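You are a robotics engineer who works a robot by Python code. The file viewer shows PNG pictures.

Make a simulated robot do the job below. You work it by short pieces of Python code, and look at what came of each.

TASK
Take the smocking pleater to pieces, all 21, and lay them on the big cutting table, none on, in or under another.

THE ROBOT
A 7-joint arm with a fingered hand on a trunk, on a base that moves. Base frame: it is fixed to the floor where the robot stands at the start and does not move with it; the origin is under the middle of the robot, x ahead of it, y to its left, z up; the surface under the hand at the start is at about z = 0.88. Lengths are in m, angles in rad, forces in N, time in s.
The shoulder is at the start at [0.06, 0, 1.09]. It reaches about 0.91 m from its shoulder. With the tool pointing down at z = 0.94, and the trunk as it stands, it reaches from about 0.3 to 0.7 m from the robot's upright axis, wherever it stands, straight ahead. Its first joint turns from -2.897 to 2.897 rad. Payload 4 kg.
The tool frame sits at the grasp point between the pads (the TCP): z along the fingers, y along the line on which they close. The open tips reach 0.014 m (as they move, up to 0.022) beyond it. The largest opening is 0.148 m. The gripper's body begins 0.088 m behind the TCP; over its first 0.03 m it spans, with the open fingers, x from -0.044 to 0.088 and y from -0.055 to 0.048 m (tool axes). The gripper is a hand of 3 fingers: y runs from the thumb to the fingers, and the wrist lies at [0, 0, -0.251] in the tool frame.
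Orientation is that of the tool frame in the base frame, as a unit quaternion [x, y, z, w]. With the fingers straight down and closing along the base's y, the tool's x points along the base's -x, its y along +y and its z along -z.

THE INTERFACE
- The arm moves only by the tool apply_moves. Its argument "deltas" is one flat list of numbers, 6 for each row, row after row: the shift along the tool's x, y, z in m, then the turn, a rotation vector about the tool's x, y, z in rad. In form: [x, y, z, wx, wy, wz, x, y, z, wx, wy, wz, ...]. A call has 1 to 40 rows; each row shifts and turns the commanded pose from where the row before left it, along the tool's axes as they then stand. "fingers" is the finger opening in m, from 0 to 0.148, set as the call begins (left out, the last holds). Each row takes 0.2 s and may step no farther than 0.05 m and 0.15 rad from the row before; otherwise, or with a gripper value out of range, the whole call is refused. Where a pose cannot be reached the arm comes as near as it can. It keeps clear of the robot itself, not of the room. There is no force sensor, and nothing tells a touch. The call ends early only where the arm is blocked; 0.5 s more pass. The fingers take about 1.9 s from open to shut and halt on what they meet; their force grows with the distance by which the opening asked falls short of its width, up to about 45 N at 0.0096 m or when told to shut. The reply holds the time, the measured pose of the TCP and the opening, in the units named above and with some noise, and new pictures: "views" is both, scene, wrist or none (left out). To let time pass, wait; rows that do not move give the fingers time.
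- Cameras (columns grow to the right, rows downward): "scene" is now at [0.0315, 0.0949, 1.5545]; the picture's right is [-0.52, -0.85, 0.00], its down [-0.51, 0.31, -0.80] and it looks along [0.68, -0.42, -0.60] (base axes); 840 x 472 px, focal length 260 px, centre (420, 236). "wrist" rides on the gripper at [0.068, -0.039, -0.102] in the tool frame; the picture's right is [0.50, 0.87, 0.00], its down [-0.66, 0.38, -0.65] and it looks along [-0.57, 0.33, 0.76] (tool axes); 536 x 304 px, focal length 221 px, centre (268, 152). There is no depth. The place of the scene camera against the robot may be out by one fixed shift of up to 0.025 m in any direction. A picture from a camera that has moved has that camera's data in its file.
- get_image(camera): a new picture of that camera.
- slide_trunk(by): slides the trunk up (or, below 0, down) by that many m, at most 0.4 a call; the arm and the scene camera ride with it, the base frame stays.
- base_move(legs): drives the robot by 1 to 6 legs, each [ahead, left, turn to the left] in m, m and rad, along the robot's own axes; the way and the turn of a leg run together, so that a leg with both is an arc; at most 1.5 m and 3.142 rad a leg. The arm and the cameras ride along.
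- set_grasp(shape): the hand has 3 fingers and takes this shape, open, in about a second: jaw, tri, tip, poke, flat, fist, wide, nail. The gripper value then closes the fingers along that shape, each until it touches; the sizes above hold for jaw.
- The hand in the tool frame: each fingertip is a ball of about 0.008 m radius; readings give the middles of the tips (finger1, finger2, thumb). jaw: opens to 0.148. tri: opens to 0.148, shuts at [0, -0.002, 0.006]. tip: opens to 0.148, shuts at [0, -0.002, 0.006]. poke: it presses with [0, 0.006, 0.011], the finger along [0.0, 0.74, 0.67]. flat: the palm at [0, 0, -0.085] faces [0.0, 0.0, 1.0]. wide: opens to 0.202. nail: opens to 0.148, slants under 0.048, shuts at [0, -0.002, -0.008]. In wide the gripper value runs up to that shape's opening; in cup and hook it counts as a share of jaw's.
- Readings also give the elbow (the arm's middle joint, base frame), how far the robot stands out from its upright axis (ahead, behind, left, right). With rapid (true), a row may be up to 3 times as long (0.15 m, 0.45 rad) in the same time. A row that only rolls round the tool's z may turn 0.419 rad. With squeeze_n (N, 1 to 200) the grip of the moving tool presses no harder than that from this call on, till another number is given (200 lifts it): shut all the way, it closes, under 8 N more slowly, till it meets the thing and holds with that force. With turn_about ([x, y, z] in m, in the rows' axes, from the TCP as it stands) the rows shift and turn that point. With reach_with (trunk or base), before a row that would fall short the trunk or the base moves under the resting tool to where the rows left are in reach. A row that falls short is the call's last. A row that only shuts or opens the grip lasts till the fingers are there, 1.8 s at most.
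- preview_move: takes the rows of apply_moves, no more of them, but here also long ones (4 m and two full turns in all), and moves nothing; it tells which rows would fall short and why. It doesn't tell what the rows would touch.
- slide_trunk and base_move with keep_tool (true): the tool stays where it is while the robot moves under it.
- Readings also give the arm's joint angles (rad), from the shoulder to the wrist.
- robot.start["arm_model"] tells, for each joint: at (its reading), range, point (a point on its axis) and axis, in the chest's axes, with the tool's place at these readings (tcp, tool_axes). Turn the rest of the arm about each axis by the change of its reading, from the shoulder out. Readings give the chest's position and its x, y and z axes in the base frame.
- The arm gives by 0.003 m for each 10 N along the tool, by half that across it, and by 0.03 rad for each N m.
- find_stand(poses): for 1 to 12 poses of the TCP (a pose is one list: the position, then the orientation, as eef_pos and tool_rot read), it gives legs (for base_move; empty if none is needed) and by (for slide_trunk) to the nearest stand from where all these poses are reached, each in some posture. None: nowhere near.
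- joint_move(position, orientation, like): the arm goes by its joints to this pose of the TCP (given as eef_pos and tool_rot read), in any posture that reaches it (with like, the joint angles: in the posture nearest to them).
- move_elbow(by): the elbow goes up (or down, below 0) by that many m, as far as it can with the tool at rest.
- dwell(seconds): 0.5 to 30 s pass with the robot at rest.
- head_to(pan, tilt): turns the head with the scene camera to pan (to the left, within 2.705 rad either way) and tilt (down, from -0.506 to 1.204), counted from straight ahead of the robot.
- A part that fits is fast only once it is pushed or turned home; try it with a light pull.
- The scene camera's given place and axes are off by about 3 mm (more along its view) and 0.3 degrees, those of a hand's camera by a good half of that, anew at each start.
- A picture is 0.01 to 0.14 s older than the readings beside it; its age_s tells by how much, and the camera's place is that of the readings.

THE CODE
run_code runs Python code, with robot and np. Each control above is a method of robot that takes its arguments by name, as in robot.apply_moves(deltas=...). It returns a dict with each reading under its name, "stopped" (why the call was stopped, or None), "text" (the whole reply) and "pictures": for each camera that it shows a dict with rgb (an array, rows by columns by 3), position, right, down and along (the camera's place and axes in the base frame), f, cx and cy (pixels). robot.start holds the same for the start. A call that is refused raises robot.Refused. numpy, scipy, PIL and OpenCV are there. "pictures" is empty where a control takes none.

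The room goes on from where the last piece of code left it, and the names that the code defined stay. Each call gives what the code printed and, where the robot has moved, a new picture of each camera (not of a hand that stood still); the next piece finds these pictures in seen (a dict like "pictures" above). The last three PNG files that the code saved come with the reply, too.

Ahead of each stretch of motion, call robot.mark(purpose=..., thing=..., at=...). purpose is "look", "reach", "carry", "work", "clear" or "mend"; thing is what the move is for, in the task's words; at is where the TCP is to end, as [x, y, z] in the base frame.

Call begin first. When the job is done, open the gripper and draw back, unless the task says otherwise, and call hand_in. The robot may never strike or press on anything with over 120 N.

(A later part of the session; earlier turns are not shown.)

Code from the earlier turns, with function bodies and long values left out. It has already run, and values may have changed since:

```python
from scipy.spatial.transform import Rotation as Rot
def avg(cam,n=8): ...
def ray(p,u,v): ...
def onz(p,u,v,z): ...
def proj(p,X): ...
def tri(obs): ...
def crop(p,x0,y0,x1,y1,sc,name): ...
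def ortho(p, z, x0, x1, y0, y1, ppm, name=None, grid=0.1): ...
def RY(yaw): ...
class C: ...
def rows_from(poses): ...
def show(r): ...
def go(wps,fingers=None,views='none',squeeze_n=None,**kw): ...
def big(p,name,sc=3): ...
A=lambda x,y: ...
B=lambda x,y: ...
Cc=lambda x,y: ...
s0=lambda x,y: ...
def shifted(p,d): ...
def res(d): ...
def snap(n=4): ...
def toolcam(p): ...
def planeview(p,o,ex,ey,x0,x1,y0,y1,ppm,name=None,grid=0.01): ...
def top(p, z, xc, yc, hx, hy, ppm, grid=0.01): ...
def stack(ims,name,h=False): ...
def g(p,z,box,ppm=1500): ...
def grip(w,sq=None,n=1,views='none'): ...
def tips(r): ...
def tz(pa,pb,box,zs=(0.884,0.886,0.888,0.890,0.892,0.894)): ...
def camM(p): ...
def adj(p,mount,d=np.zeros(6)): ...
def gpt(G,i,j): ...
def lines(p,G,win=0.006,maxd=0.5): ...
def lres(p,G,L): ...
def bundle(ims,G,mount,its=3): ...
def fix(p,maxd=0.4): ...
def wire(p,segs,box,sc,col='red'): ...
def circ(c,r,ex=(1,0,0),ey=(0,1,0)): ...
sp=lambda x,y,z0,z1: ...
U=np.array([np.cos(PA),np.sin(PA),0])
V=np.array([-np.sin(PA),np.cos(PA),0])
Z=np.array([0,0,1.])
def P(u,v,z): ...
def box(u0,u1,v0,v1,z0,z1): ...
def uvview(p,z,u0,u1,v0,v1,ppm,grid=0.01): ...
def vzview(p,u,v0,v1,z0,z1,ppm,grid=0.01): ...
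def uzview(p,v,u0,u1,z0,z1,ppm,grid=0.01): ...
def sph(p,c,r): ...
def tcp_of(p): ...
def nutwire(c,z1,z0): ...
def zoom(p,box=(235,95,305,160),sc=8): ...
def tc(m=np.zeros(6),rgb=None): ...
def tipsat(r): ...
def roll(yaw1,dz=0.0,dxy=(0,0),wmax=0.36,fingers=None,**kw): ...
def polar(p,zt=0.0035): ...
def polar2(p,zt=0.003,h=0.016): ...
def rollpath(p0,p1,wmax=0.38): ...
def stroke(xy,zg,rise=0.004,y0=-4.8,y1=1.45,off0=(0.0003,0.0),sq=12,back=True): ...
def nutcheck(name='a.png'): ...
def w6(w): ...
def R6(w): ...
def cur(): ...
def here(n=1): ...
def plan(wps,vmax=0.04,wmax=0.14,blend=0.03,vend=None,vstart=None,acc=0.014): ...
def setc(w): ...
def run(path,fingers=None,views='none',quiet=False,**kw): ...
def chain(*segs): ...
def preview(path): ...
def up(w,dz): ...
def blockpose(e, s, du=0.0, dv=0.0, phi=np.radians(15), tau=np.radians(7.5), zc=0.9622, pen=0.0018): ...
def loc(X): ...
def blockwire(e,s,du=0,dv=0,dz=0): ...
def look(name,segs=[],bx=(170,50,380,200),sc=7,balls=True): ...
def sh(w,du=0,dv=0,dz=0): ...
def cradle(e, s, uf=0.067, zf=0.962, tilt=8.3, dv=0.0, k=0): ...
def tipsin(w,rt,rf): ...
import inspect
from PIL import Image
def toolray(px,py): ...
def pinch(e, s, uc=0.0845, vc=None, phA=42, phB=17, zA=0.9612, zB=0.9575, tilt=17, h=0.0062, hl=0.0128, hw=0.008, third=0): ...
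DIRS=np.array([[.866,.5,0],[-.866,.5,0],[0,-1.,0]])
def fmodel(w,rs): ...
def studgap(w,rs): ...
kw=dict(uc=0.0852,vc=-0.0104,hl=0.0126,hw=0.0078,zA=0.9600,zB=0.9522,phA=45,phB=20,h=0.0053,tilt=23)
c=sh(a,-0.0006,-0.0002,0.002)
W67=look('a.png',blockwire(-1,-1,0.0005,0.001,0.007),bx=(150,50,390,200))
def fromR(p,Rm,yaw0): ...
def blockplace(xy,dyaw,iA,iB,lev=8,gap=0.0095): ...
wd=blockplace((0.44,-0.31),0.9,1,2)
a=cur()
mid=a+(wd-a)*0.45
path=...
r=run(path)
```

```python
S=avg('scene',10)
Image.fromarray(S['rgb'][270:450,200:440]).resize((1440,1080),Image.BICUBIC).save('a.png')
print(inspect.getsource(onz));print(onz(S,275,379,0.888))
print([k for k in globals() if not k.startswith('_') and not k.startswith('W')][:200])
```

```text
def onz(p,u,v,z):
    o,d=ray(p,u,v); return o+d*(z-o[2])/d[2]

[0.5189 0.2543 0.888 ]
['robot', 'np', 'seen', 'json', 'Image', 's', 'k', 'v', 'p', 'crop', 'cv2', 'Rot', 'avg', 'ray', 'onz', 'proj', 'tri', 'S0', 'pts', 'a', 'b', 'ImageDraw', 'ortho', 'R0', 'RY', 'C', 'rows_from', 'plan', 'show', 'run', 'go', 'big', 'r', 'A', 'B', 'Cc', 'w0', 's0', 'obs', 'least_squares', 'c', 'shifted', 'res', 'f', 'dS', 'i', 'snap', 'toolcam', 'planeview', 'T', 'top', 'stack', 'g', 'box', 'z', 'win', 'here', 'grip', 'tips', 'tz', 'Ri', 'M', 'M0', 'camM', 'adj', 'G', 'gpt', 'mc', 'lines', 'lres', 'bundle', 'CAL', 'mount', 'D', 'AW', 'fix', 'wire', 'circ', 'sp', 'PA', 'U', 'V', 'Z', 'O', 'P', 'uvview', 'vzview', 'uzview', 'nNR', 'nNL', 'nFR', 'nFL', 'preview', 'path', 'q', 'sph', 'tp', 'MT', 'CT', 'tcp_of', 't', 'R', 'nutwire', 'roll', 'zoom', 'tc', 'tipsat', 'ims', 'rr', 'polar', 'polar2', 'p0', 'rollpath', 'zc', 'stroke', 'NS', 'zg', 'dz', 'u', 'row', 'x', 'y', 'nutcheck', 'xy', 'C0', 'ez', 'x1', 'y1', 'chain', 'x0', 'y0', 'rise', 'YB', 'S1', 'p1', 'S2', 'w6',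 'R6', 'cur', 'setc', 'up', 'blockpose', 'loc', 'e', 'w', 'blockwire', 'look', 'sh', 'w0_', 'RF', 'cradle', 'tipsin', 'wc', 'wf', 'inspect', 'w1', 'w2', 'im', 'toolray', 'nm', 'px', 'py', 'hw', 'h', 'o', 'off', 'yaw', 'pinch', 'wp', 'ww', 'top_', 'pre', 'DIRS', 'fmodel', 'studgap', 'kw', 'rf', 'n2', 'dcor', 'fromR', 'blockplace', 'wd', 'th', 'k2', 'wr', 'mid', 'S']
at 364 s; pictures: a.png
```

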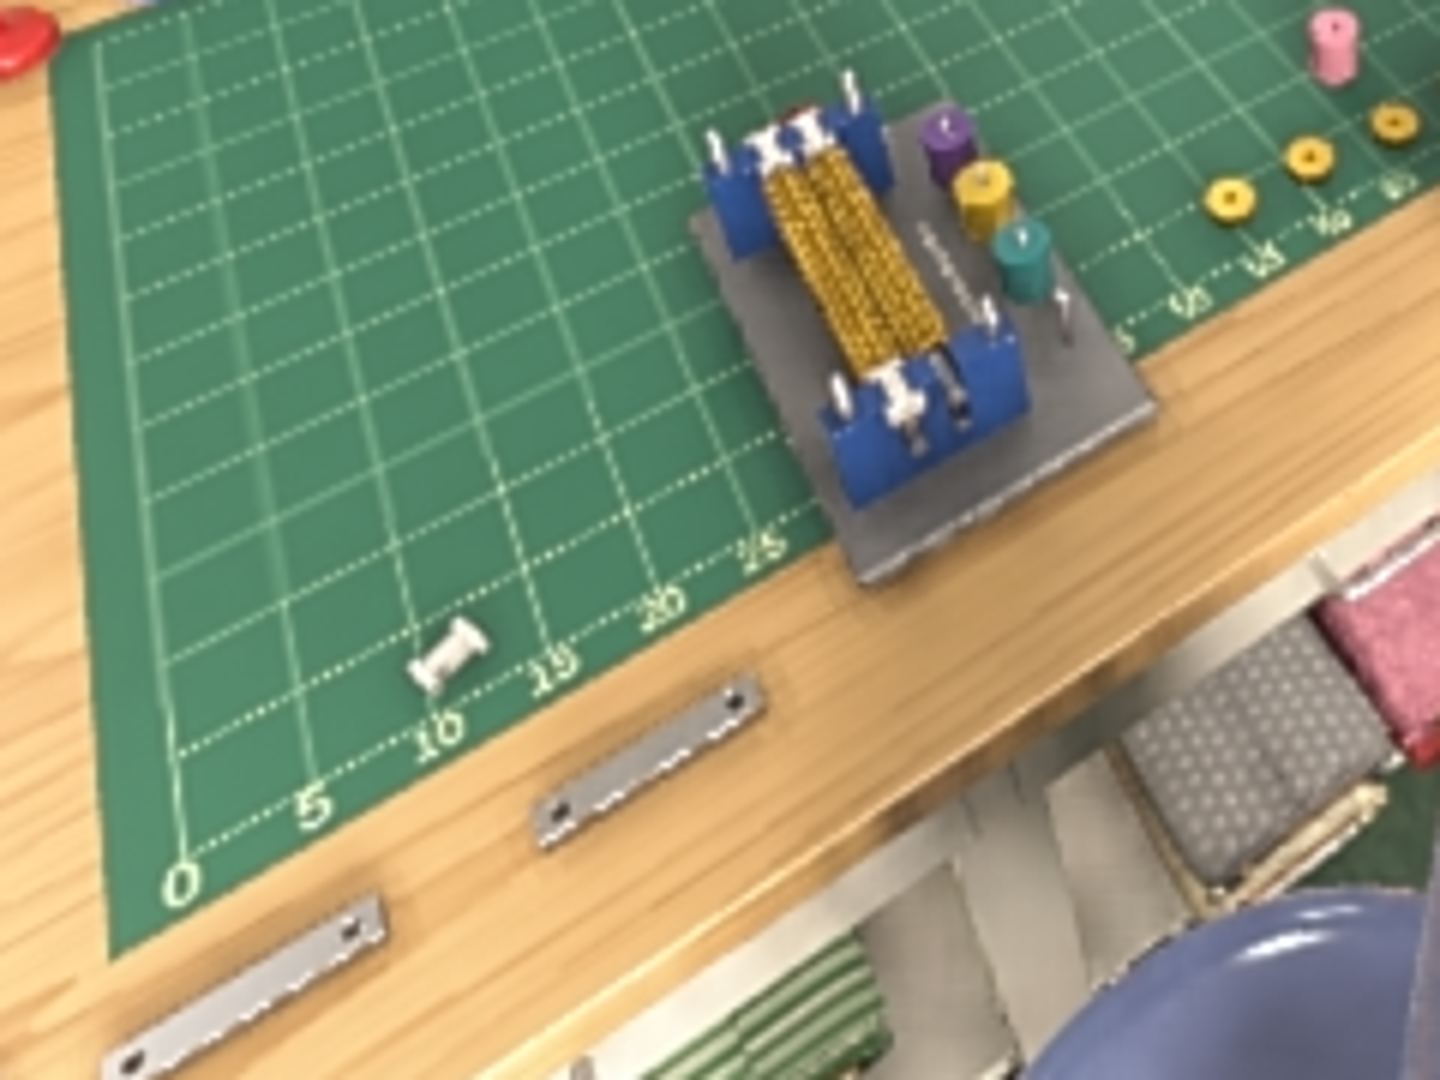

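```python
def tipnom(i,r,z=0.006): return DIRS[i]*r+[0,0,z]
def pose2(tA,tB,iC,Bw,e,vA,zA,side,tilt,yaw0):
    # tool-frame tips tA,tB; B at Bw; A inward of it at lateral vA, height zA; idle digit iC raised by tilt on side*V
    L=np.linalg.norm(tA-tB);b=loc(Bw)/1000;dv=vA-b[1];dz=zA-b[2]
    l=(-e*U*np.sqrt(L*L-dv*dv-dz*dz)+V*dv+Z*dz)/L
    n=np.cross(Z,l);n/=np.linalg.norm(n);n*=np.sign(n@V*side)
    m=np.cross(l,n);m*=np.sign(m[2]);t=np.radians(tilt);n2=n*np.cos(t)+m*np.sin(t)
    lt=(tA-tB)/L;nt=np.cross([0,0,1],lt);nt/=np.linalg.norm(nt);nt*=np.sign(nt@DIRS[iC])
    Rm=Rot.align_vectors([l,n2],[lt,nt])[0]
    assert Rm.apply([0,0,1])[2]<-0.5
    return fromR(Bw-Rm.apply(tB),Rm,yaw0)
def tipsw(w,ts): return [loc(w[:3]+R6(w).apply(t)).round(1).tolist() for t in ts]
def flatplan(e,s,iA,iB,iC,yaw0,tilt=27,r0=0.0236,dl=0.0022,uo=0.0967,latB=0.007,latA=0.0025,zB=0.9515,zA=0.9657,ropen=0.028):
    vc=s*0.0119+0.0014
    tA=tipnom(iA,r0-dl,0.006-0.4*dl);tB=tipnom(iB,r0+dl)
    Bw=P(e*(uo+0.0058),vc+s*latB,zB)
    w2=pose2(tA,tB,iC,Bw,e,vc+s*latA,zA,-s,tilt,yaw0)
    w3=pose2(tA,tB,iC,Bw+Z*0.0075,e,vc+s*latA,zA,-s,tilt,yaw0)
    w1=w2.copy();w1[:3]+=R6(w2).apply(DIRS[iB])*0.0015
    print('w1',w1,'open tips',tipsw(w1,[tipnom(i,ropen) for i in(iA,iB,iC)]),studgap(w1,ropen))
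    print('w2',w2,tipsw(w2,[tA,tB,tipnom(iC,r0-dl)]),studgap(w2,r0))
    print('w3',w3,tipsw(w3,[tA,tB,tipnom(iC,r0-dl),tipnom(iC,0.0086,0.0002)]),studgap(w3,r0))
    print('wrist dist',np.linalg.norm(w1[:3]-R6(w1).apply([0,0,0.251])-[0.06,0,1.15]))
    return w1,w2,w3
w1,w2,w3=flatplan(-1,1,0,2,1,-2.0)
_=flatplan(1,-1,0,2,1,1.1);_=flatplan(1,1,2,0,1,-2.0)
```

```text
w1 [ 0.4822  0.0339  0.9684 -2.1843 -0.4947 -0.2792] open tips [[-59.1, 18.6, 964.5], [-105.2, 22.1, 949.7], [-91.0, -16.2, 975.7]] [np.float64(20.0), np.float64(8.5), np.float64(14.3)]
w2 [ 0.4833  0.0333  0.9691 -2.1843 -0.4947 -0.2792] [[-64.4, 15.8, 965.7], [-102.5, 20.3, 951.5], [-88.5, -11.2, 973.5]] [np.float64(18.4), np.float64(10.2), np.float64(12.7)]
w3 [ 0.4864  0.0332  0.9729 -2.1323 -0.4781 -0.1073] [[-62.4, 15.8, 965.7], [-102.5, 20.3, 959.0], [-84.5, -11.6, 977.3], [-83.4, 2.4, 976.6]] [np.float64(21.3), np.float64(8.5), np.float64(12.2)]
wrist dist 0.3879176619221227
w1 [0.656  0.0258 0.9684 0.9573 0.4947 0.2792] open tips [[59.1, -15.8, 964.5], [105.2, -19.3, 949.7], [91.0, 19.0, 975.7]] [np.float64(20.0), np.float64(8.3), np.float64(14.5)]
w2 [0.6549 0.0265 0.9691 0.9573 0.4947 0.2792] [[64.4, -13.0, 965.7], [102.5, -17.5, 951.5], [88.5, 14.0, 973.5]] [np.float64(18.5), np.float64(10.0), np.float64(12.9)]
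w3 [0.6519 0.0265 0.9729 1.0093 0.4781 0.1073] [[62.4, -13.0, 965.7], [102.5, -17.5, 959.0], [84.5, 14.4, 977.3], [83.4, 0.4, 976.6]] [np.float64(21.4), np.float64(8.3), np.float64(12.3)]
wrist dist 0.6694020190108922
w1 [ 0.6548  0.0451  0.9684 -1.8753 -0.5265  0.2131] open tips [[59.1, 18.6, 964.5], [105.2, 22.1, 949.7], [91.0, -16.2, 975.7]] [np.float64(14.3), np.float64(8.5), np.float64(20.0)]
w2 [ 0.6538  0.0443  0.9691 -1.8753 -0.5265  0.2131] [[64.4, 15.8, 965.7], [102.5, 20.3, 951.5], [88.5, -11.2, 973.5]] [np.float64(12.7), np.float64(10.2), np.float64(18.4)]
w3 [ 0.6508  0.0439  0.9729 -1.9272 -0.488   0.0448] [[62.4, 15.8, 965.7], [102.5, 20.3, 959.0], [84.5, -11.6, 977.3], [83.4, 2.4, 976.6]] [np.float64(12.2), np.float64(8.5), np.float64(21.3)]
wrist dist 0.6682038281258147
at 364 s; pictures: none, as the robot has not moved
```

```python
w1,w2,w3=flatplan(-1,1,0,2,1,-2.0,tilt=23)
w1[2]+=0.001
a=cur();m=a+(w1-a)*0.25;m[2]=1.02
hi=up(w1,0.06)
path=plan([m,hi,up(w1,0.016)],blend=[0.08,0.03],vend=0.006)
preview(path)
robot.mark(purpose='reach',thing='near left bearing block',at=w1[:3].tolist())
r=run(path,fingers=0.040,squeeze_n=7);tips(r)
W69=look('a.png',blockwire(-1,1,0.0,0.0018,0),bx=(150,50,390,200))
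uvview(W69,0.961,-0.11,-0.06,-0.025,0.04,12000).save('b.png');print(loc(fix(W69)['position']))
```

```text
w1 [ 0.4824  0.0333  0.9679 -2.1705 -0.4244 -0.2906] open tips [[-59.2, 18.8, 964.7], [-105.2, 22.2, 949.8], [-90.2, -17.5, 973.4]] [np.float64(19.8), np.float64(6.4), np.float64(14.3)]
w2 [ 0.4835  0.0326  0.9686 -2.1705 -0.4244 -0.2906] [[-64.4, 15.8, 965.7], [-102.5, 20.3, 951.5], [-87.9, -12.3, 971.5]] [np.float64(18.3), np.float64(7.8), np.float64(13.0)]
w3 [ 0.4864  0.0325  0.9723 -2.1255 -0.4084 -0.1143] [[-62.4, 15.8, 965.7], [-102.5, 20.3, 959.0], [-84.3, -12.6, 975.2], [-83.3, 1.5, 975.5]] [np.float64(21.3), np.float64(6.0), np.float64(12.5)]
wrist dist 0.37934348653810496
every row is in reach
fingertips at the last pose, as now bent (base frame): [[0.503, 0.04, 0.98], [0.481, 0.012, 0.986], [0.469, 0.04, 0.969]]
t 367.2 pos [0.4823, 0.035, 0.984] err [-0.1  1.7 -0.9] rot err [0.002 0.003 0.003] w 0.0397 q [-0.733, 0.424, -0.424, 2.136, -0.627, 0.574, 1.475] stop None
tips [[24.4, 13.8, 6.1], [-23.6, 14.1, 6.0], [0.6, -27.6, 5.4]] circle c(tool) [0.3 0.1] base [0.3 0.2] d 39.4
tcp-cmd [0.4 1.7 0.6] 10
tips uvz [[-58.7, 20.7, 982.1], [-89.1, -15.4, 990.8], [-104.2, 24.3, 968.1]]
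[ -97.0006  122.6871 1042.3516]
at 367 s; pictures: scene, wrist, a.png, b.png
```

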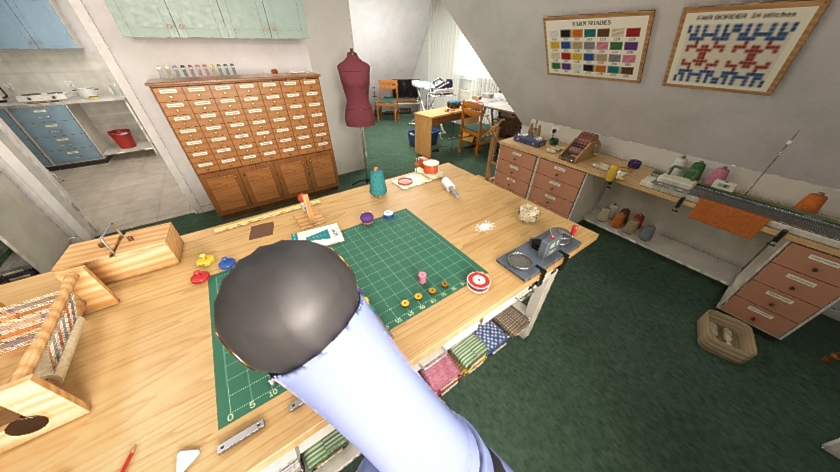

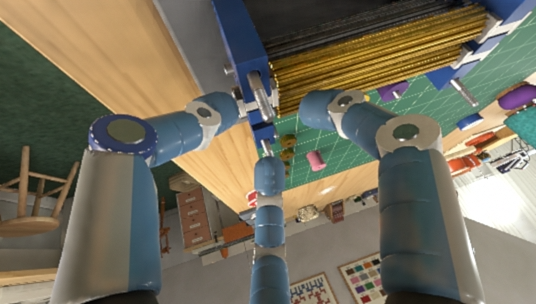

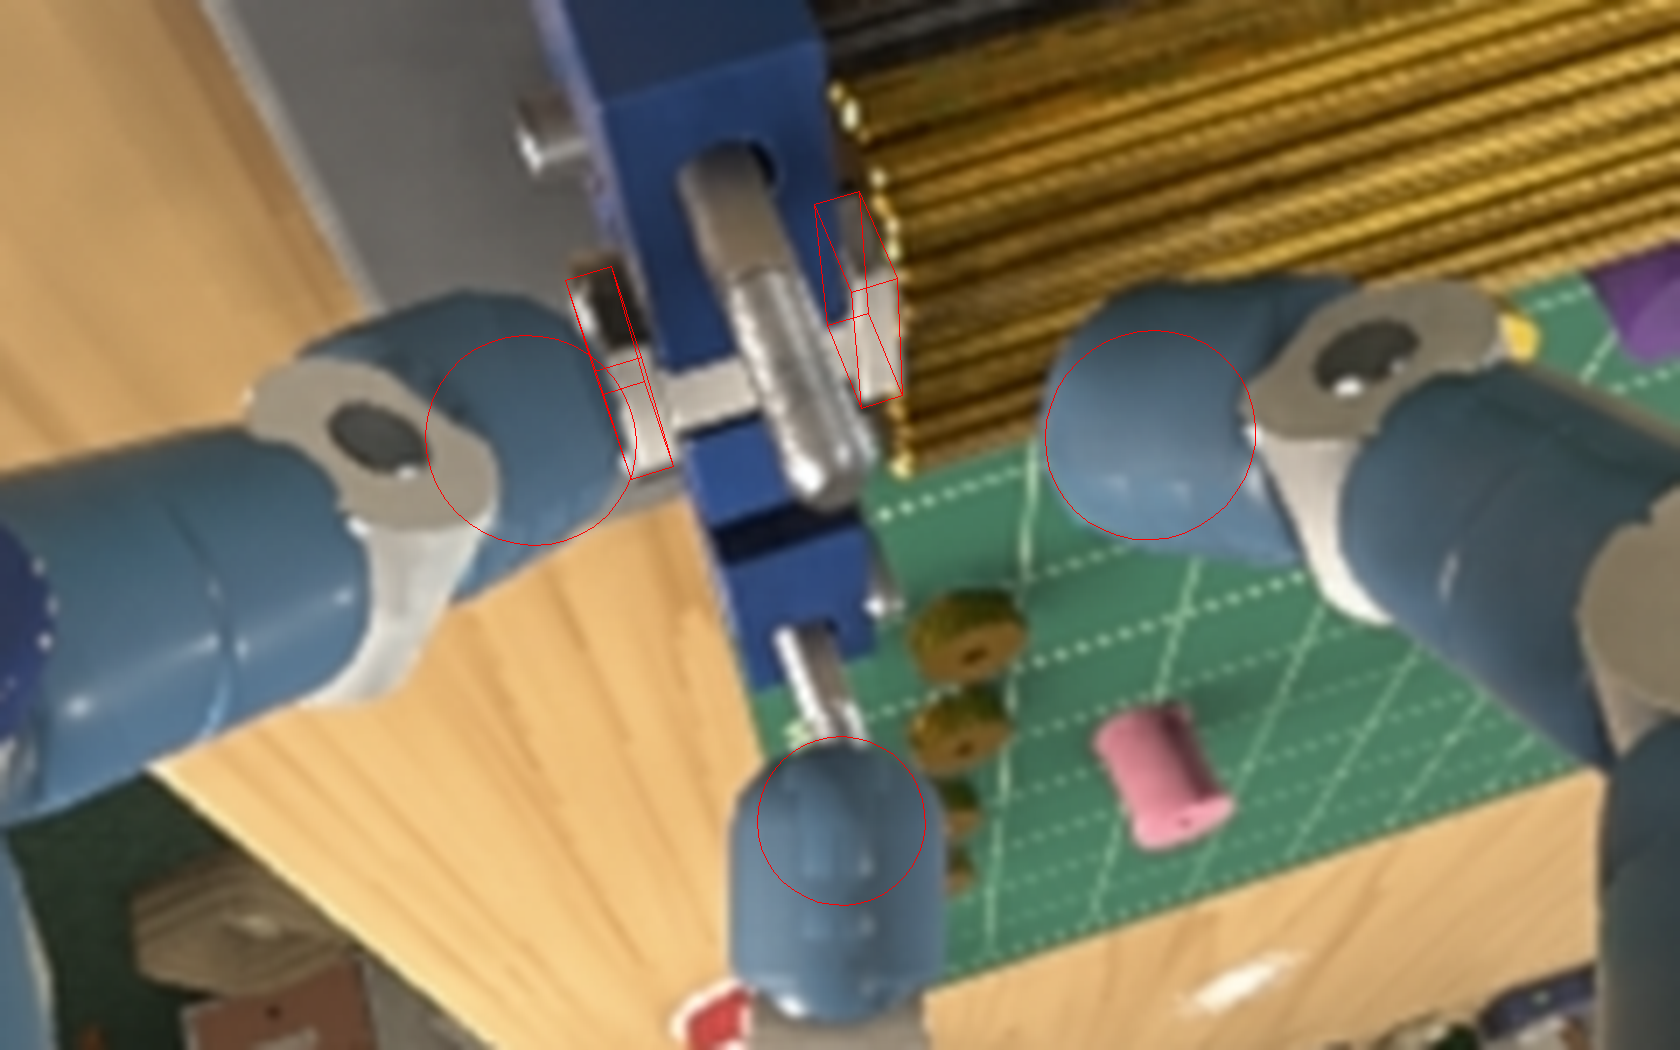

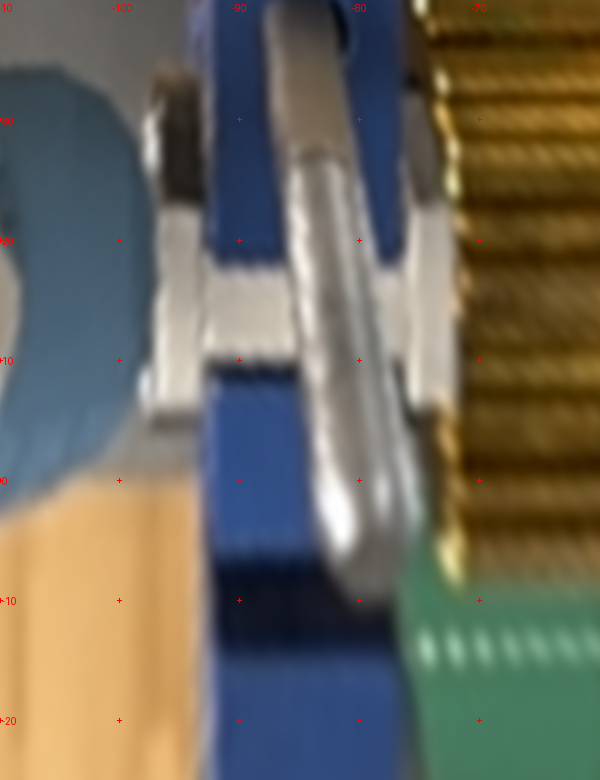

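```python
off=np.r_[0.0002,0.0014,-0.0002,0,0,0]
run(plan([w1-off],acc=0.005))
r=run([w2-off,w2-off],fingers=0.031,squeeze_n=7);tips(r)
W70=look('a.png',blockwire(-1,1,0.0006,0.0018,0),bx=(150,50,390,200))
```

```text
t 368.3 pos [0.4824, 0.0337, 0.9678] err [ 0.2  1.8 -1.3] rot err [0.006 0.    0.004] w 0.04 q [-0.737, 0.464, -0.435, 2.149, -0.641, 0.522, 1.504] stop None
t 369.2 pos [0.4834, 0.0323, 0.9671] err [ 0.1  1.1 -1.7] rot err [0.002 0.004 0.007] w 0.0314 q [-0.731, 0.466, -0.433, 2.149, -0.639, 0.522, 1.499] stop None
tips [[14.6, 10.0, 2.6], [-11.3, 6.7, 2.3], [-0.2, -22.0, 5.4]] circle c(tool) [ 3.2 -4.2] base [-1.2  4.5] d 20.3
tcp-cmd [-1.2  1.9  0.3] 0
tips uvz [[-69.4, 15.0, 968.8], [-88.3, -2.7, 972.1], [-101.5, 19.0, 954.4]]
at 369 s; pictures: scene, wrist, a.png
```

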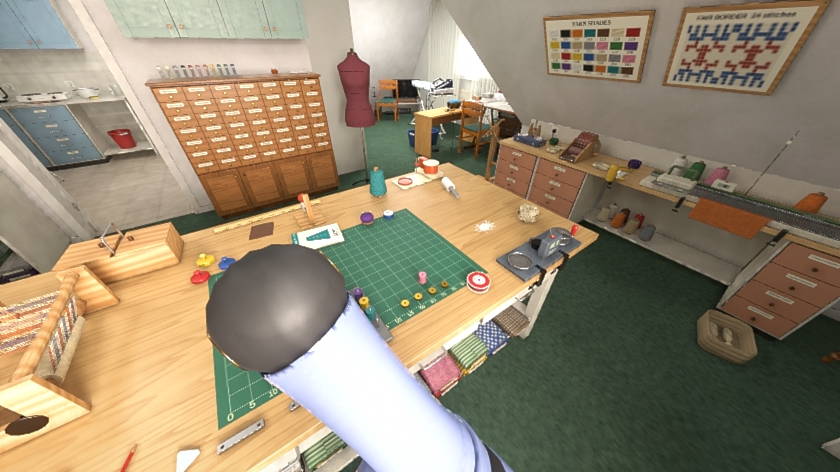

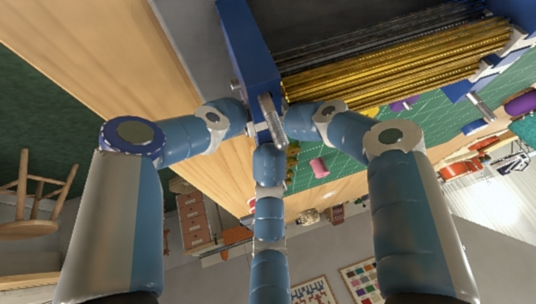

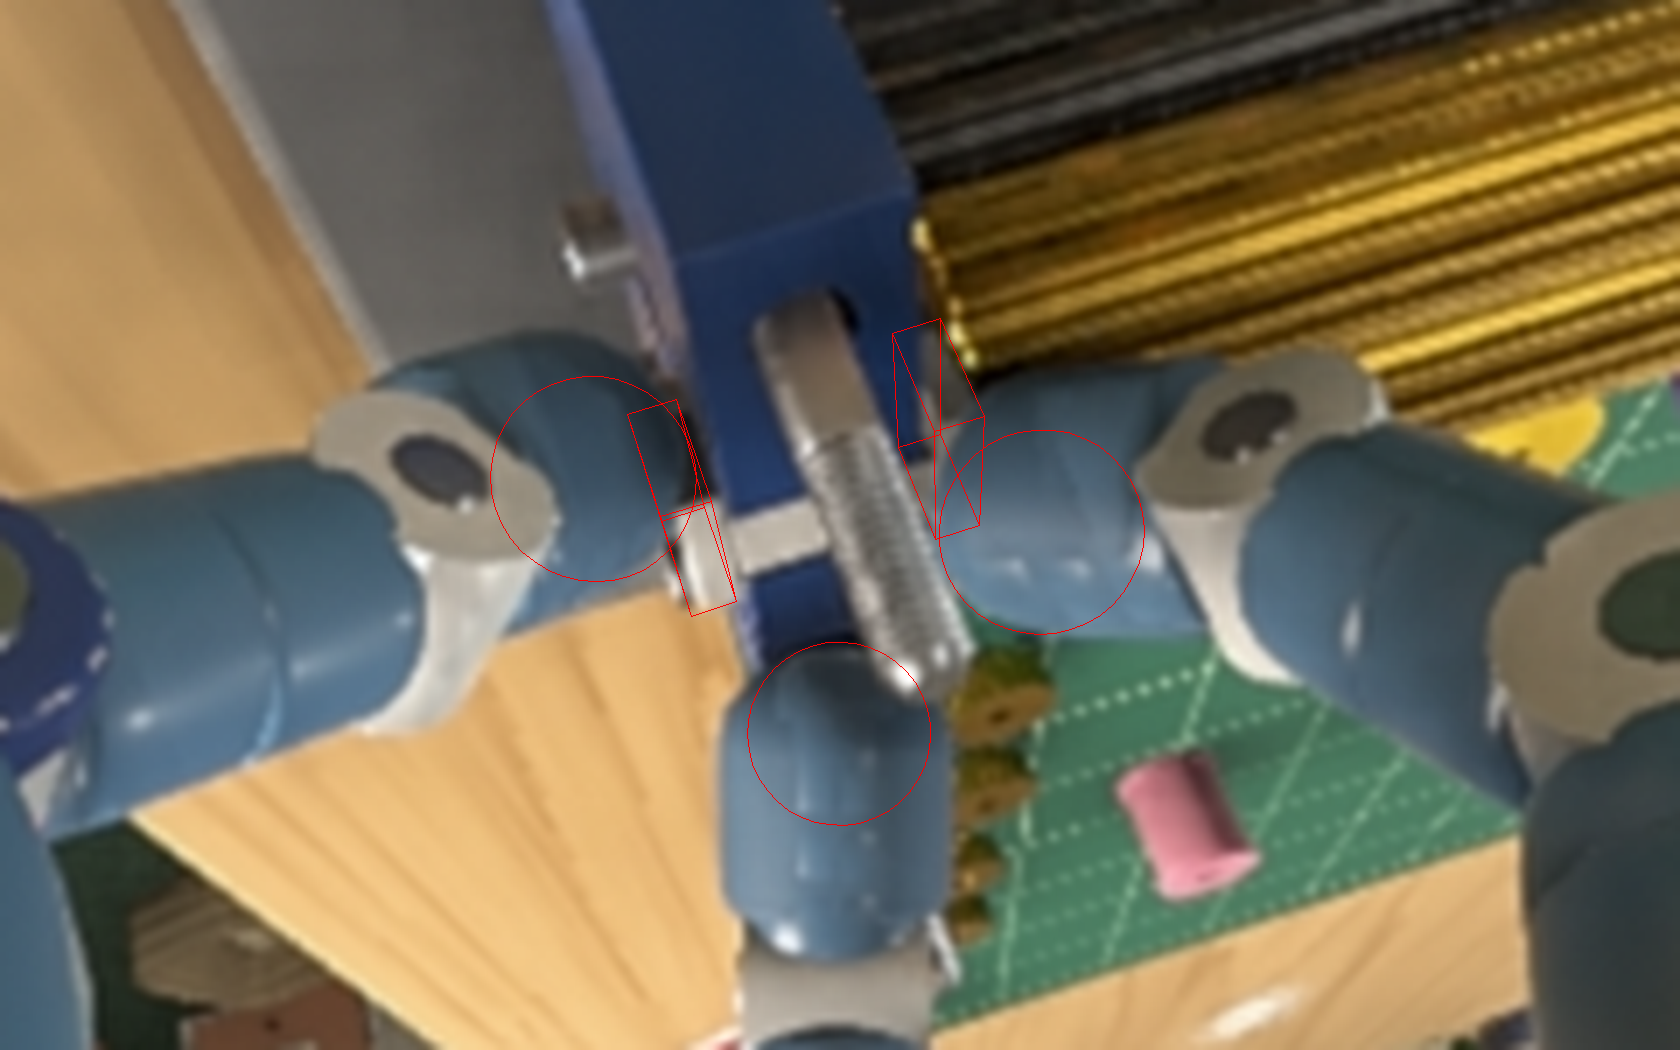

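```python
def look(name,segs=[],bx=(150,50,390,200),sc=7,balls=True,n=12):
    p=snap(n);t,R=tcp_of(p);q=fix(p);p['off']=t-C.p;print('tcp-cmd',((t-C.p)*1000).round(1),q['nl'])
    tp=[t+R.apply(a) for a in C.last['fingertips']];p['tips']=np.array(tp);print('tips uvz',[loc(a).round(1).tolist() for a in tp])
    wire(q,segs+([sph(q,a,0.008) for a in tp] if balls else []),bx,sc).save(name);return p
e,s,iA,iB,iC=-1,1,0,2,1;vc=0.0135
tA=tipnom(iA,0.0252);tB=tipnom(iB,0.0282)
Bw=P(-0.1018,vc+0.0068,0.9515)
w2=pose2(tA,tB,iC,Bw,e,vc+0.006,0.9668,-s,23,C.yaw)
print(w2,cur(),studgap(w2,0.0252),tipsw(w2,[tA,tB,tipnom(iC,0.0252)]))
off=np.r_[0.0003,0.0015,0.0,0,0,0]
robot.mark(purpose='work',thing='near left bearing block',at=w2[:3].tolist())
r=run([cur(),(cur()+w2-off)/2,w2-off],fingers=0.0345);tips(r)
W71=look('a.png',blockwire(-1,1,0.0006,0.0018,0))
```

```text
[ 0.4867  0.0332  0.9698 -2.0849 -0.3936 -0.337 ] [ 0.4833  0.0312  0.9688 -2.1705 -0.4244 -0.2906] [np.float64(19.9), np.float64(4.7), np.float64(12.4)] [[-58.1, 19.5, 966.8], [-101.8, 20.3, 951.5], [-83.2, -15.5, 974.2]]
t 370.7 pos [0.4852, 0.0334, 0.9673] err [-1.2  1.7 -2.5] rot err [0.    0.    0.001] w 0.0354 q [-0.747, 0.45, -0.454, 2.185, -0.705, 0.456, 1.487] stop None
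tips [[15.5, 10.1, 3.4], [-12.6, 7.2, 2.0], [0.2, -26.2, 5.4]] circle c(tool) [ 3. -6.] base [-3.2  4.9] d 24.8
tcp-cmd [-1.8  0.7 -0.8] 3
tips uvz [[-66.6, 16.0, 968.2], [-85.3, -4.8, 972.8], [-102.5, 19.1, 952.2]]
at 371 s; pictures: scene, wrist, a.png
```

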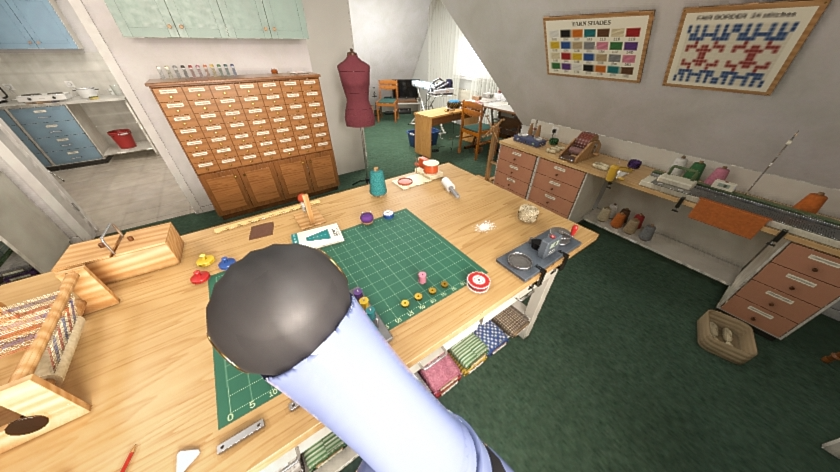

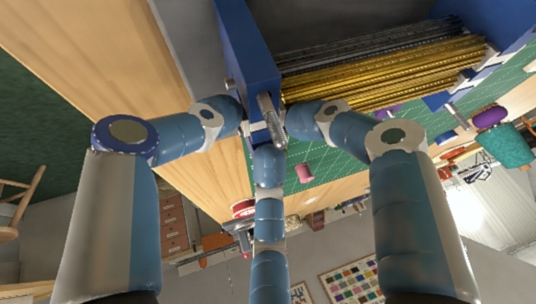

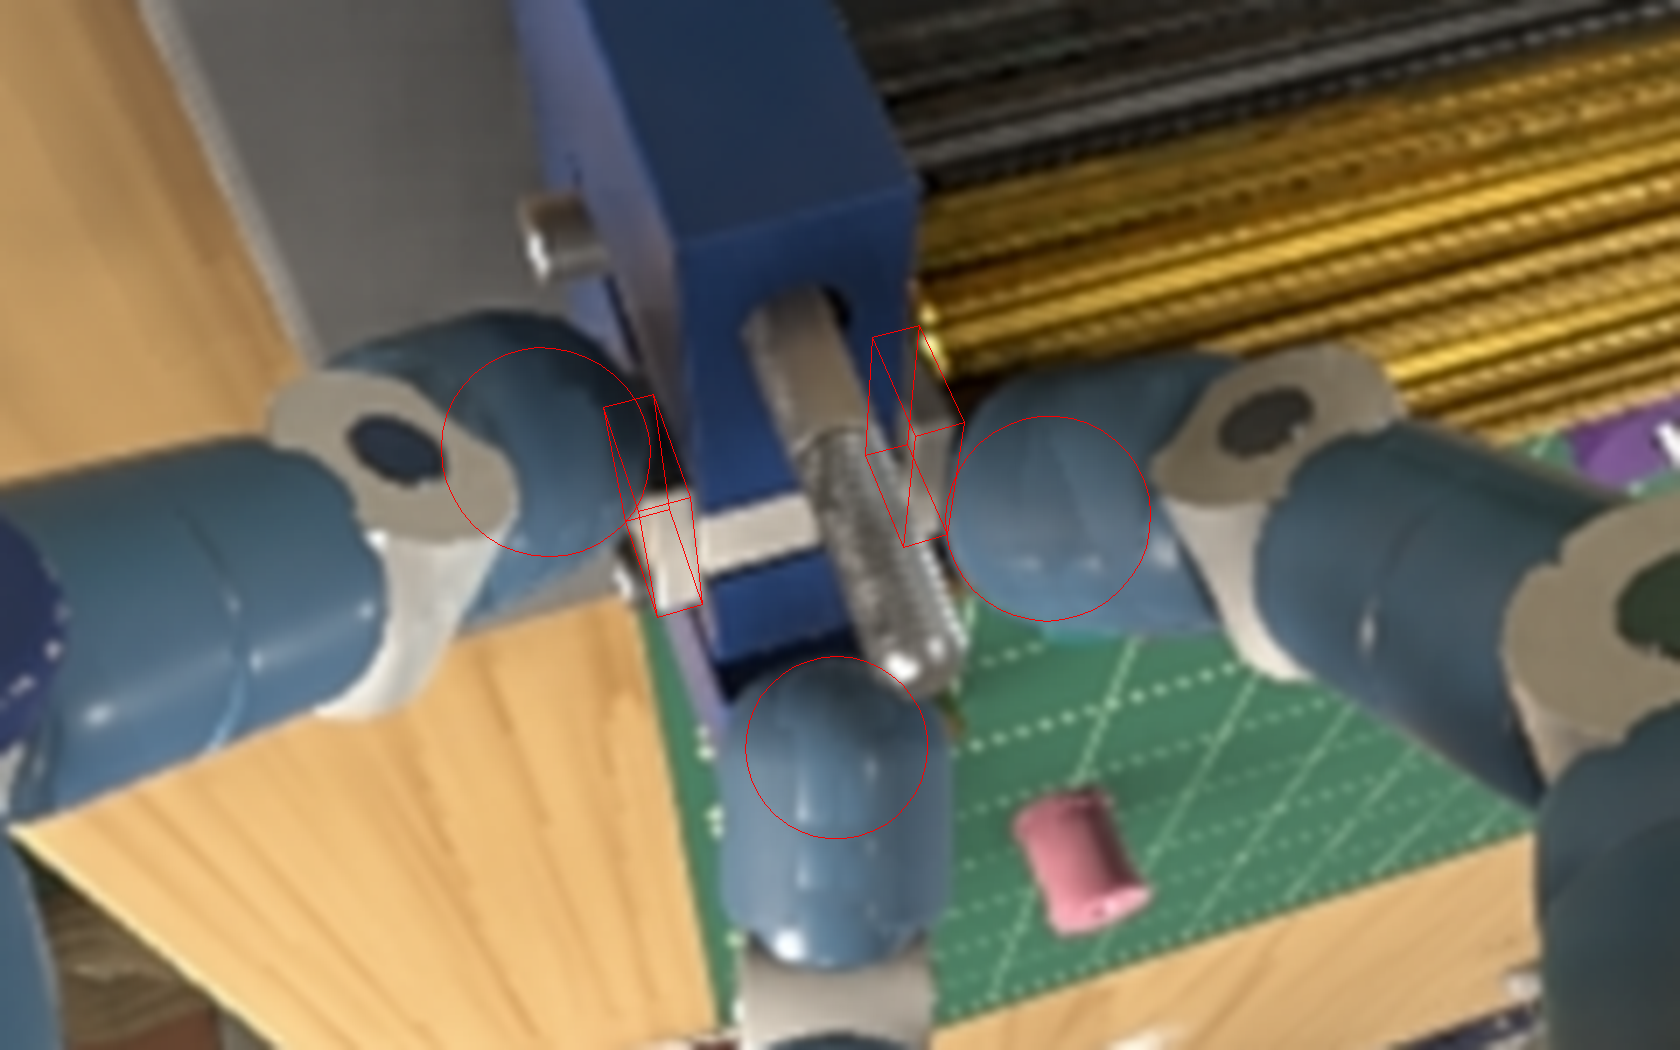

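```python
r=run(here(2),squeeze_n=1.2);tips(r)
W72=look('a.png',blockwire(-1,1,0.0006,0.0018,0))
```

```text
t 371.3 pos [0.4848, 0.0336, 0.9672] err [-1.6  1.9 -2.6] rot err [0.001 0.001 0.004] w 0.0349 q [-0.747, 0.45, -0.454, 2.185, -0.705, 0.456, 1.487] stop None
tips [[15.5, 10.1, 3.4], [-12.6, 7.2, 2.0], [-0.1, -25.1, 4.9]] circle c(tool) [ 2.9 -5.4] base [-2.7  4.6] d 23.9
tcp-cmd [-2.1  0.8 -0.9] 2
tips uvz [[-66.9, 16.1, 968.1], [-85.6, -4.6, 972.7], [-102.3, 18.7, 953.1]]
at 371 s; pictures: scene, wrist, a.png
```

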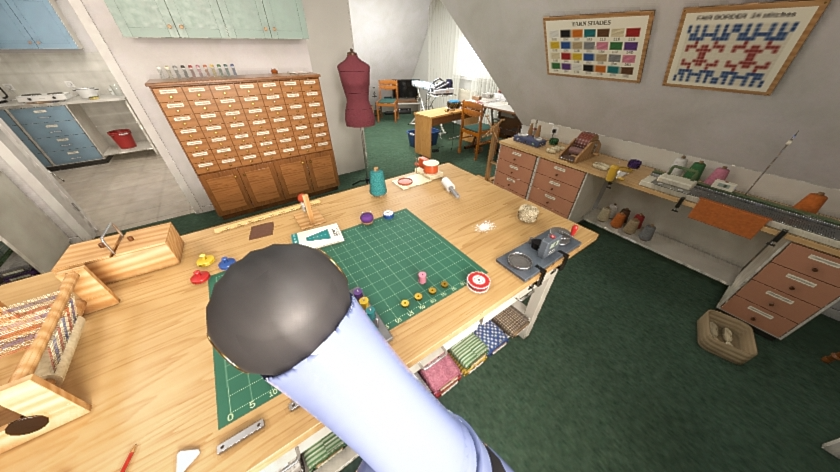

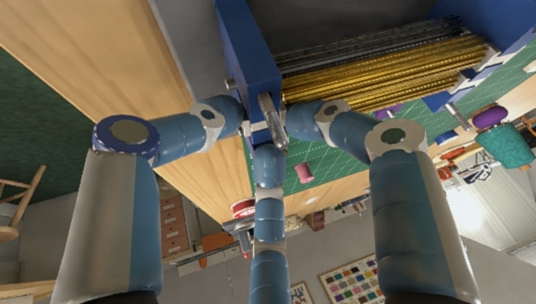

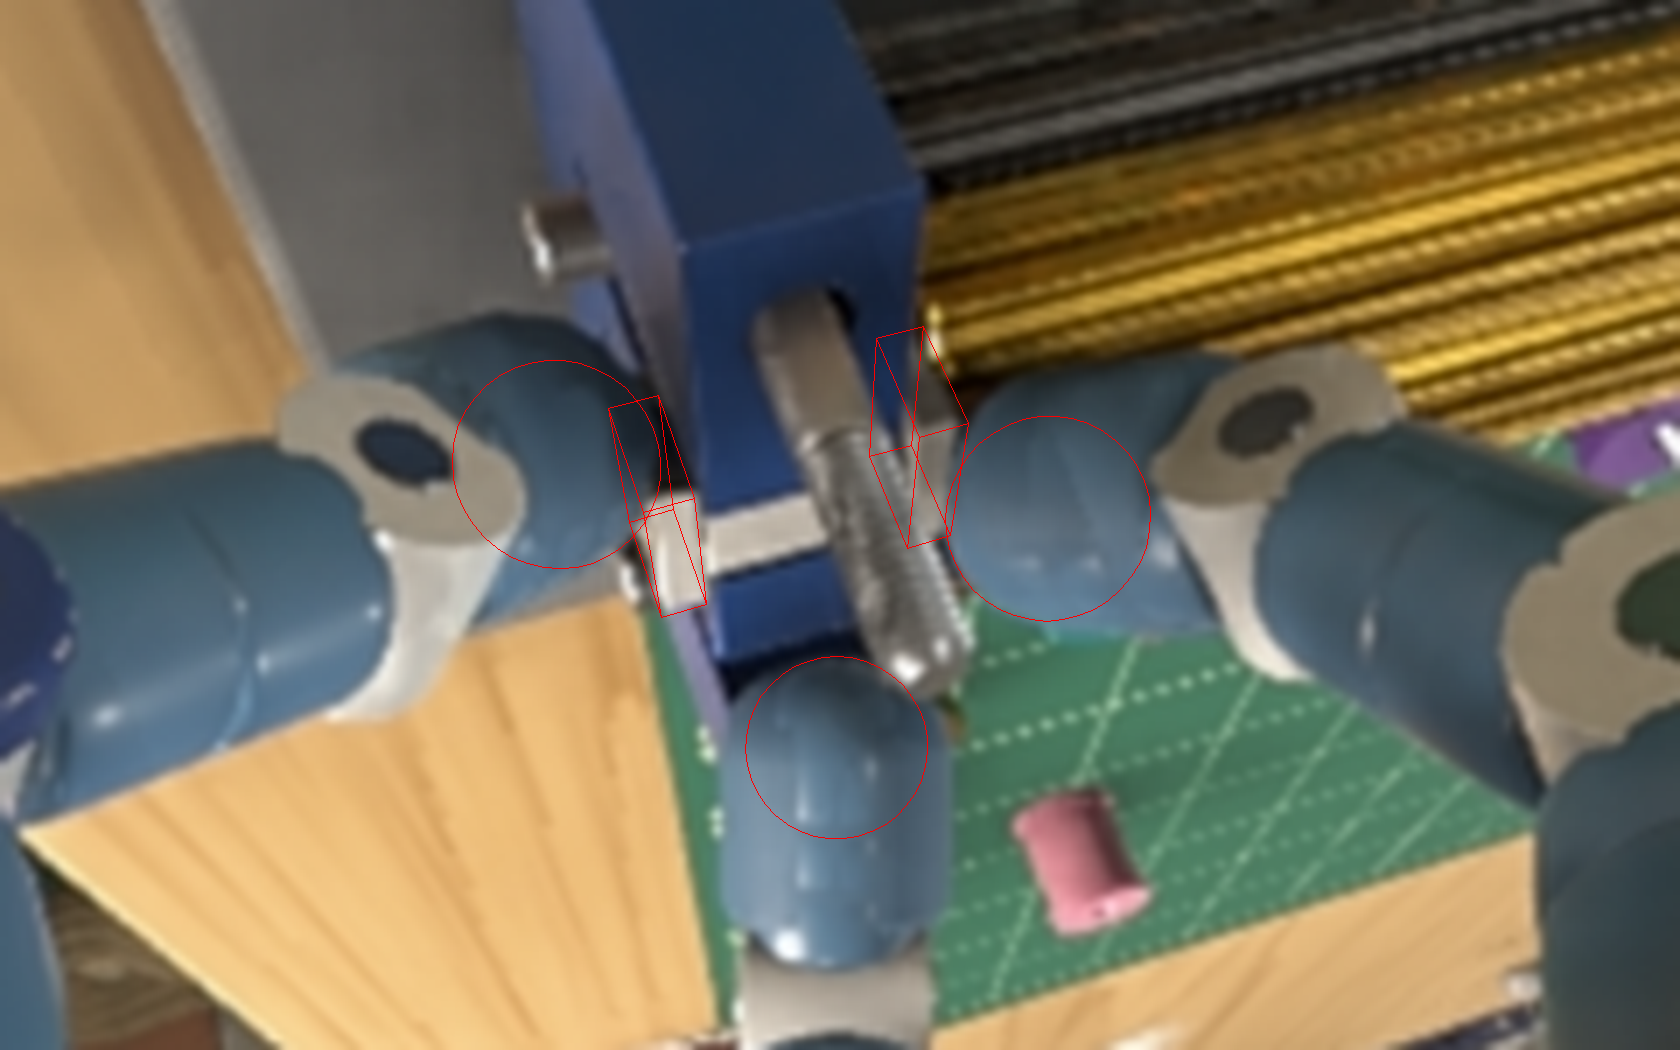

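```python
tA=tipnom(iA,0.0228,0.0053);tB=tipnom(iB,0.0275)
Bw=P(-0.1026,vc+0.0070,0.9513)
w2=pose2(tA,tB,iC,Bw,e,vc+0.0045,0.9668,-s,23,C.yaw)
print(w2,cur(),studgap(w2,0.03),tipsw(w2,[tA,tB,tipnom(iC,0.0228)]))
off=np.r_[0.0,0.0012,-0.0004,0,0,0]
r=run([(cur()+w2-off)/2,w2-off],fingers=0.043);tips(r)
r=run(here(2),fingers=0.035,squeeze_n=1.2);tips(r)
W73=look('a.png',blockwire(-1,1,0.0006,0.0018,0))
```

```text
[ 0.485   0.0331  0.9694 -2.1151 -0.408  -0.328 ] [ 0.4864  0.0317  0.9698 -2.0849 -0.3936 -0.337 ] [np.float64(22.0), np.float64(2.7), np.float64(14.1)] [[-61.9, 18.0, 966.8], [-102.6, 20.5, 951.3], [-85.3, -13.2, 973.0]]
t 372.1 pos [0.4851, 0.0318, 0.9694] err [ 0.1 -0.1 -0.4] rot err [0.    0.001 0.002] w 0.0426 q [-0.757, 0.456, -0.459, 2.176, -0.696, 0.475, 1.51] stop None
tips [[18.7, 12.2, 3.5], [-16.6, 9.0, 1.2], [0.0, -27.2, 4.2]] circle c(tool) [ 2.4 -4.2] base [-2.   3.7] d 30.3
t 373.9 pos [0.4849, 0.032, 0.9691] err [-0.1  0.1 -0.7] rot err [-0.001  0.003  0.001] w 0.0373 q [-0.757, 0.457, -0.459, 2.175, -0.695, 0.476, 1.511] stop None
tips [[20.1, 12.4, 4.9], [-19.6, 11.0, 5.3], [-0.1, -27.8, 5.1]] circle c(tool) [ 0.8 -3.1] base [-2.   1.9] d 33.5
tcp-cmd [ 0.6  0.4 -0.3] 4
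tips uvz [[-60.5, 17.2, 967.7], [-85.2, -13.4, 973.4], [-102.6, 20.1, 952.1]]
at 374 s; pictures: scene, wrist, a.png
```

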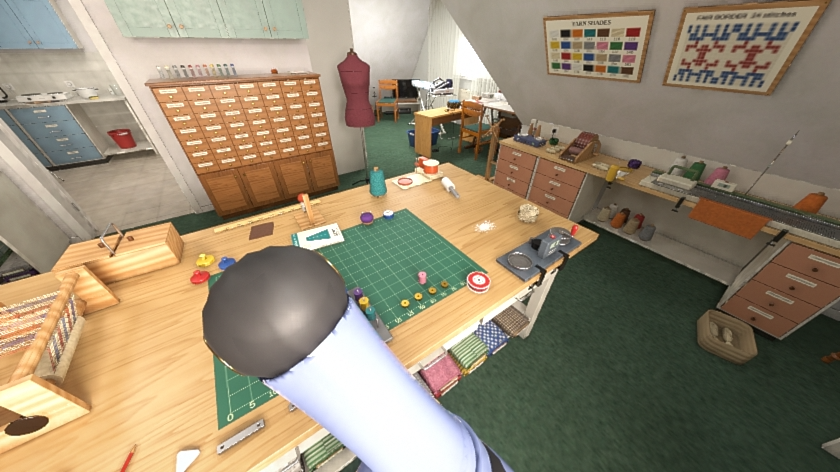

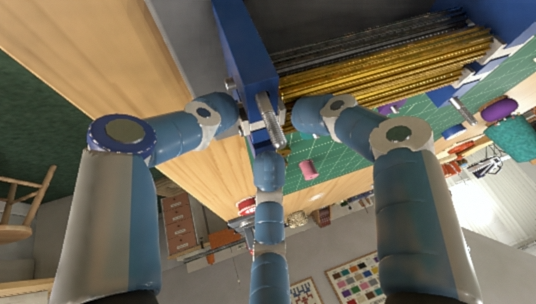

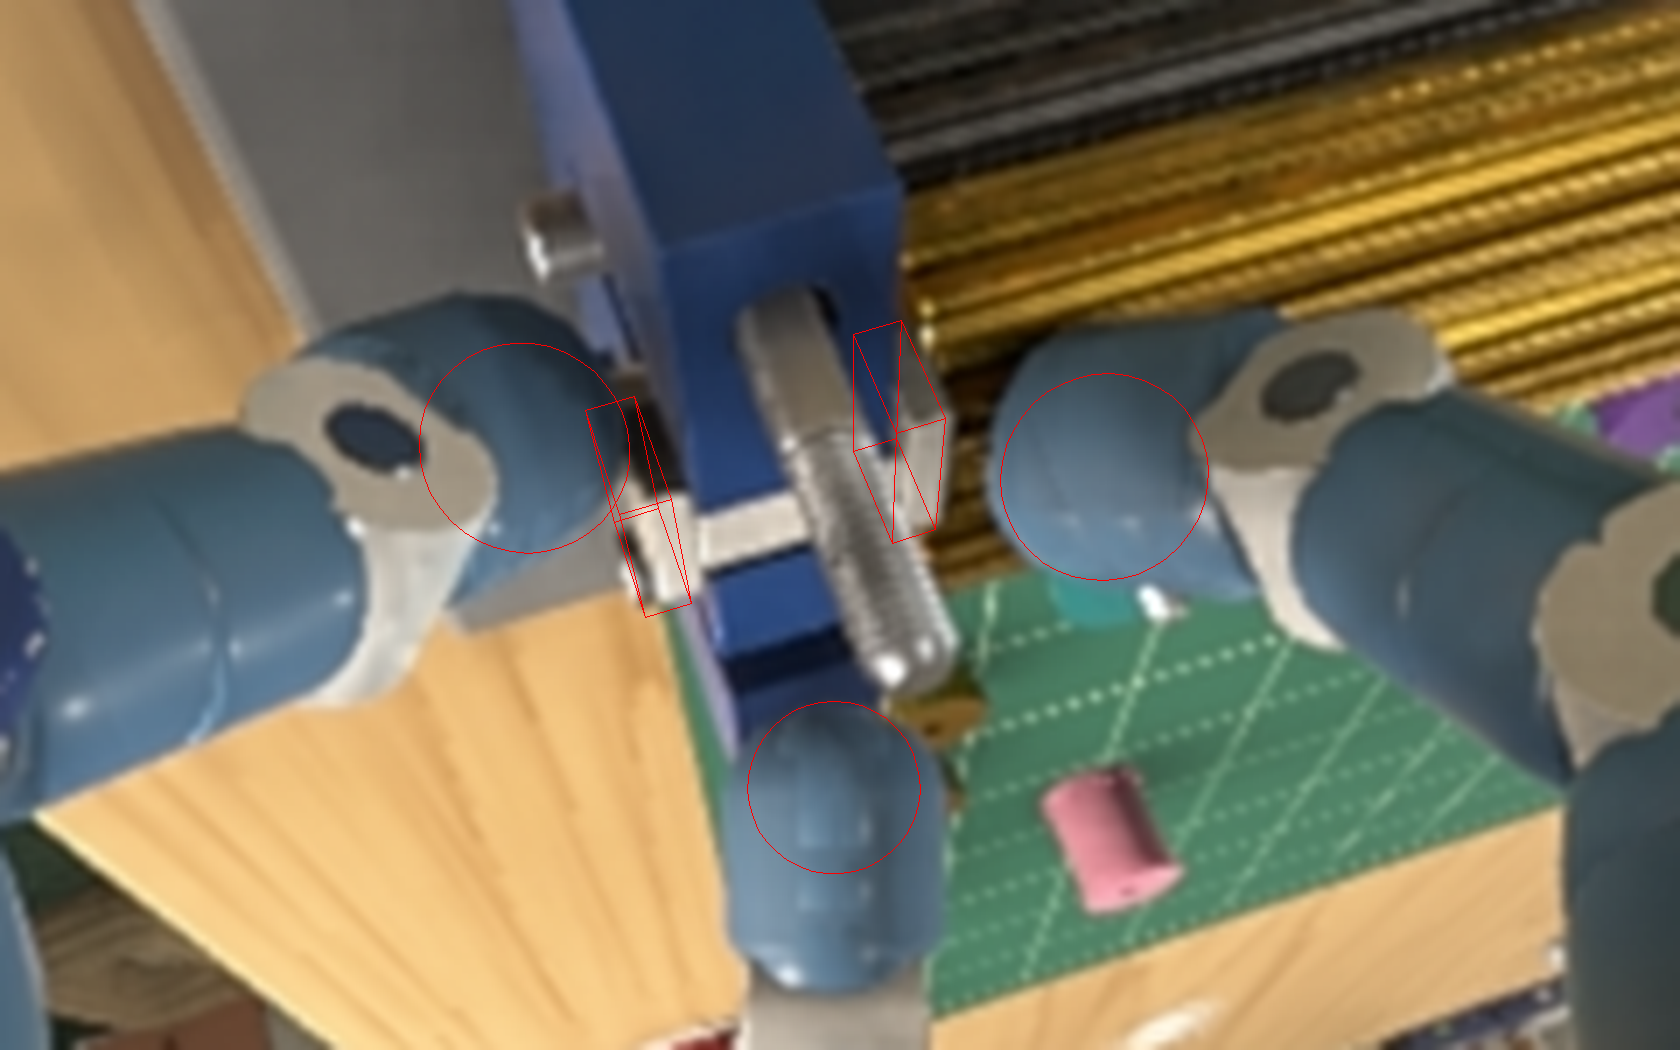

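```python
tp=np.array(C.last['fingertips']);tA,tB=tp[iA],tp[iB]
B0=W73['tips'][iB];A0=loc(W73['tips'][iA])/1000
w3=pose2(tA,tB,iC,B0+Z*0.0070-e*U*0.0004,e,A0[1]+0.0008,0.9666,-s,23,C.yaw);w3[:3]-=W73['off']
a=cur();print(a,w3)
r=run([a+(w3-a)*t for t in(0.3,0.65,1)]);tips(r)
W74=look('a.png',blockwire(-1,1,0.001,0.0018,0.006))
```

```text
[ 0.485   0.0319  0.9698 -2.1151 -0.408  -0.328 ] [ 0.4885  0.0325  0.9728 -2.0546 -0.4005 -0.1613]
t 375.0 pos [0.4876, 0.0346, 0.9708] err [-0.9  2.1 -2. ] rot err [-0.001  0.004  0.001] w 0.0342 q [-0.564, 0.483, -0.286, 2.018, -0.483, 0.686, 1.175] stop None
tips [[21.4, 11.6, 5.6], [-21.6, 11.9, 5.8], [0.4, -27.0, 7.1]] circle c(tool) [-0.2 -1.7] base [-1.5  0.5] d 34.7
tcp-cmd [-0.8  2.3 -0.9] 10
tips uvz [[-59.1, 21.2, 964.6], [-81.8, -13.4, 976.3], [-102.4, 21.2, 956.8]]
at 375 s; pictures: scene, wrist, a.png
```

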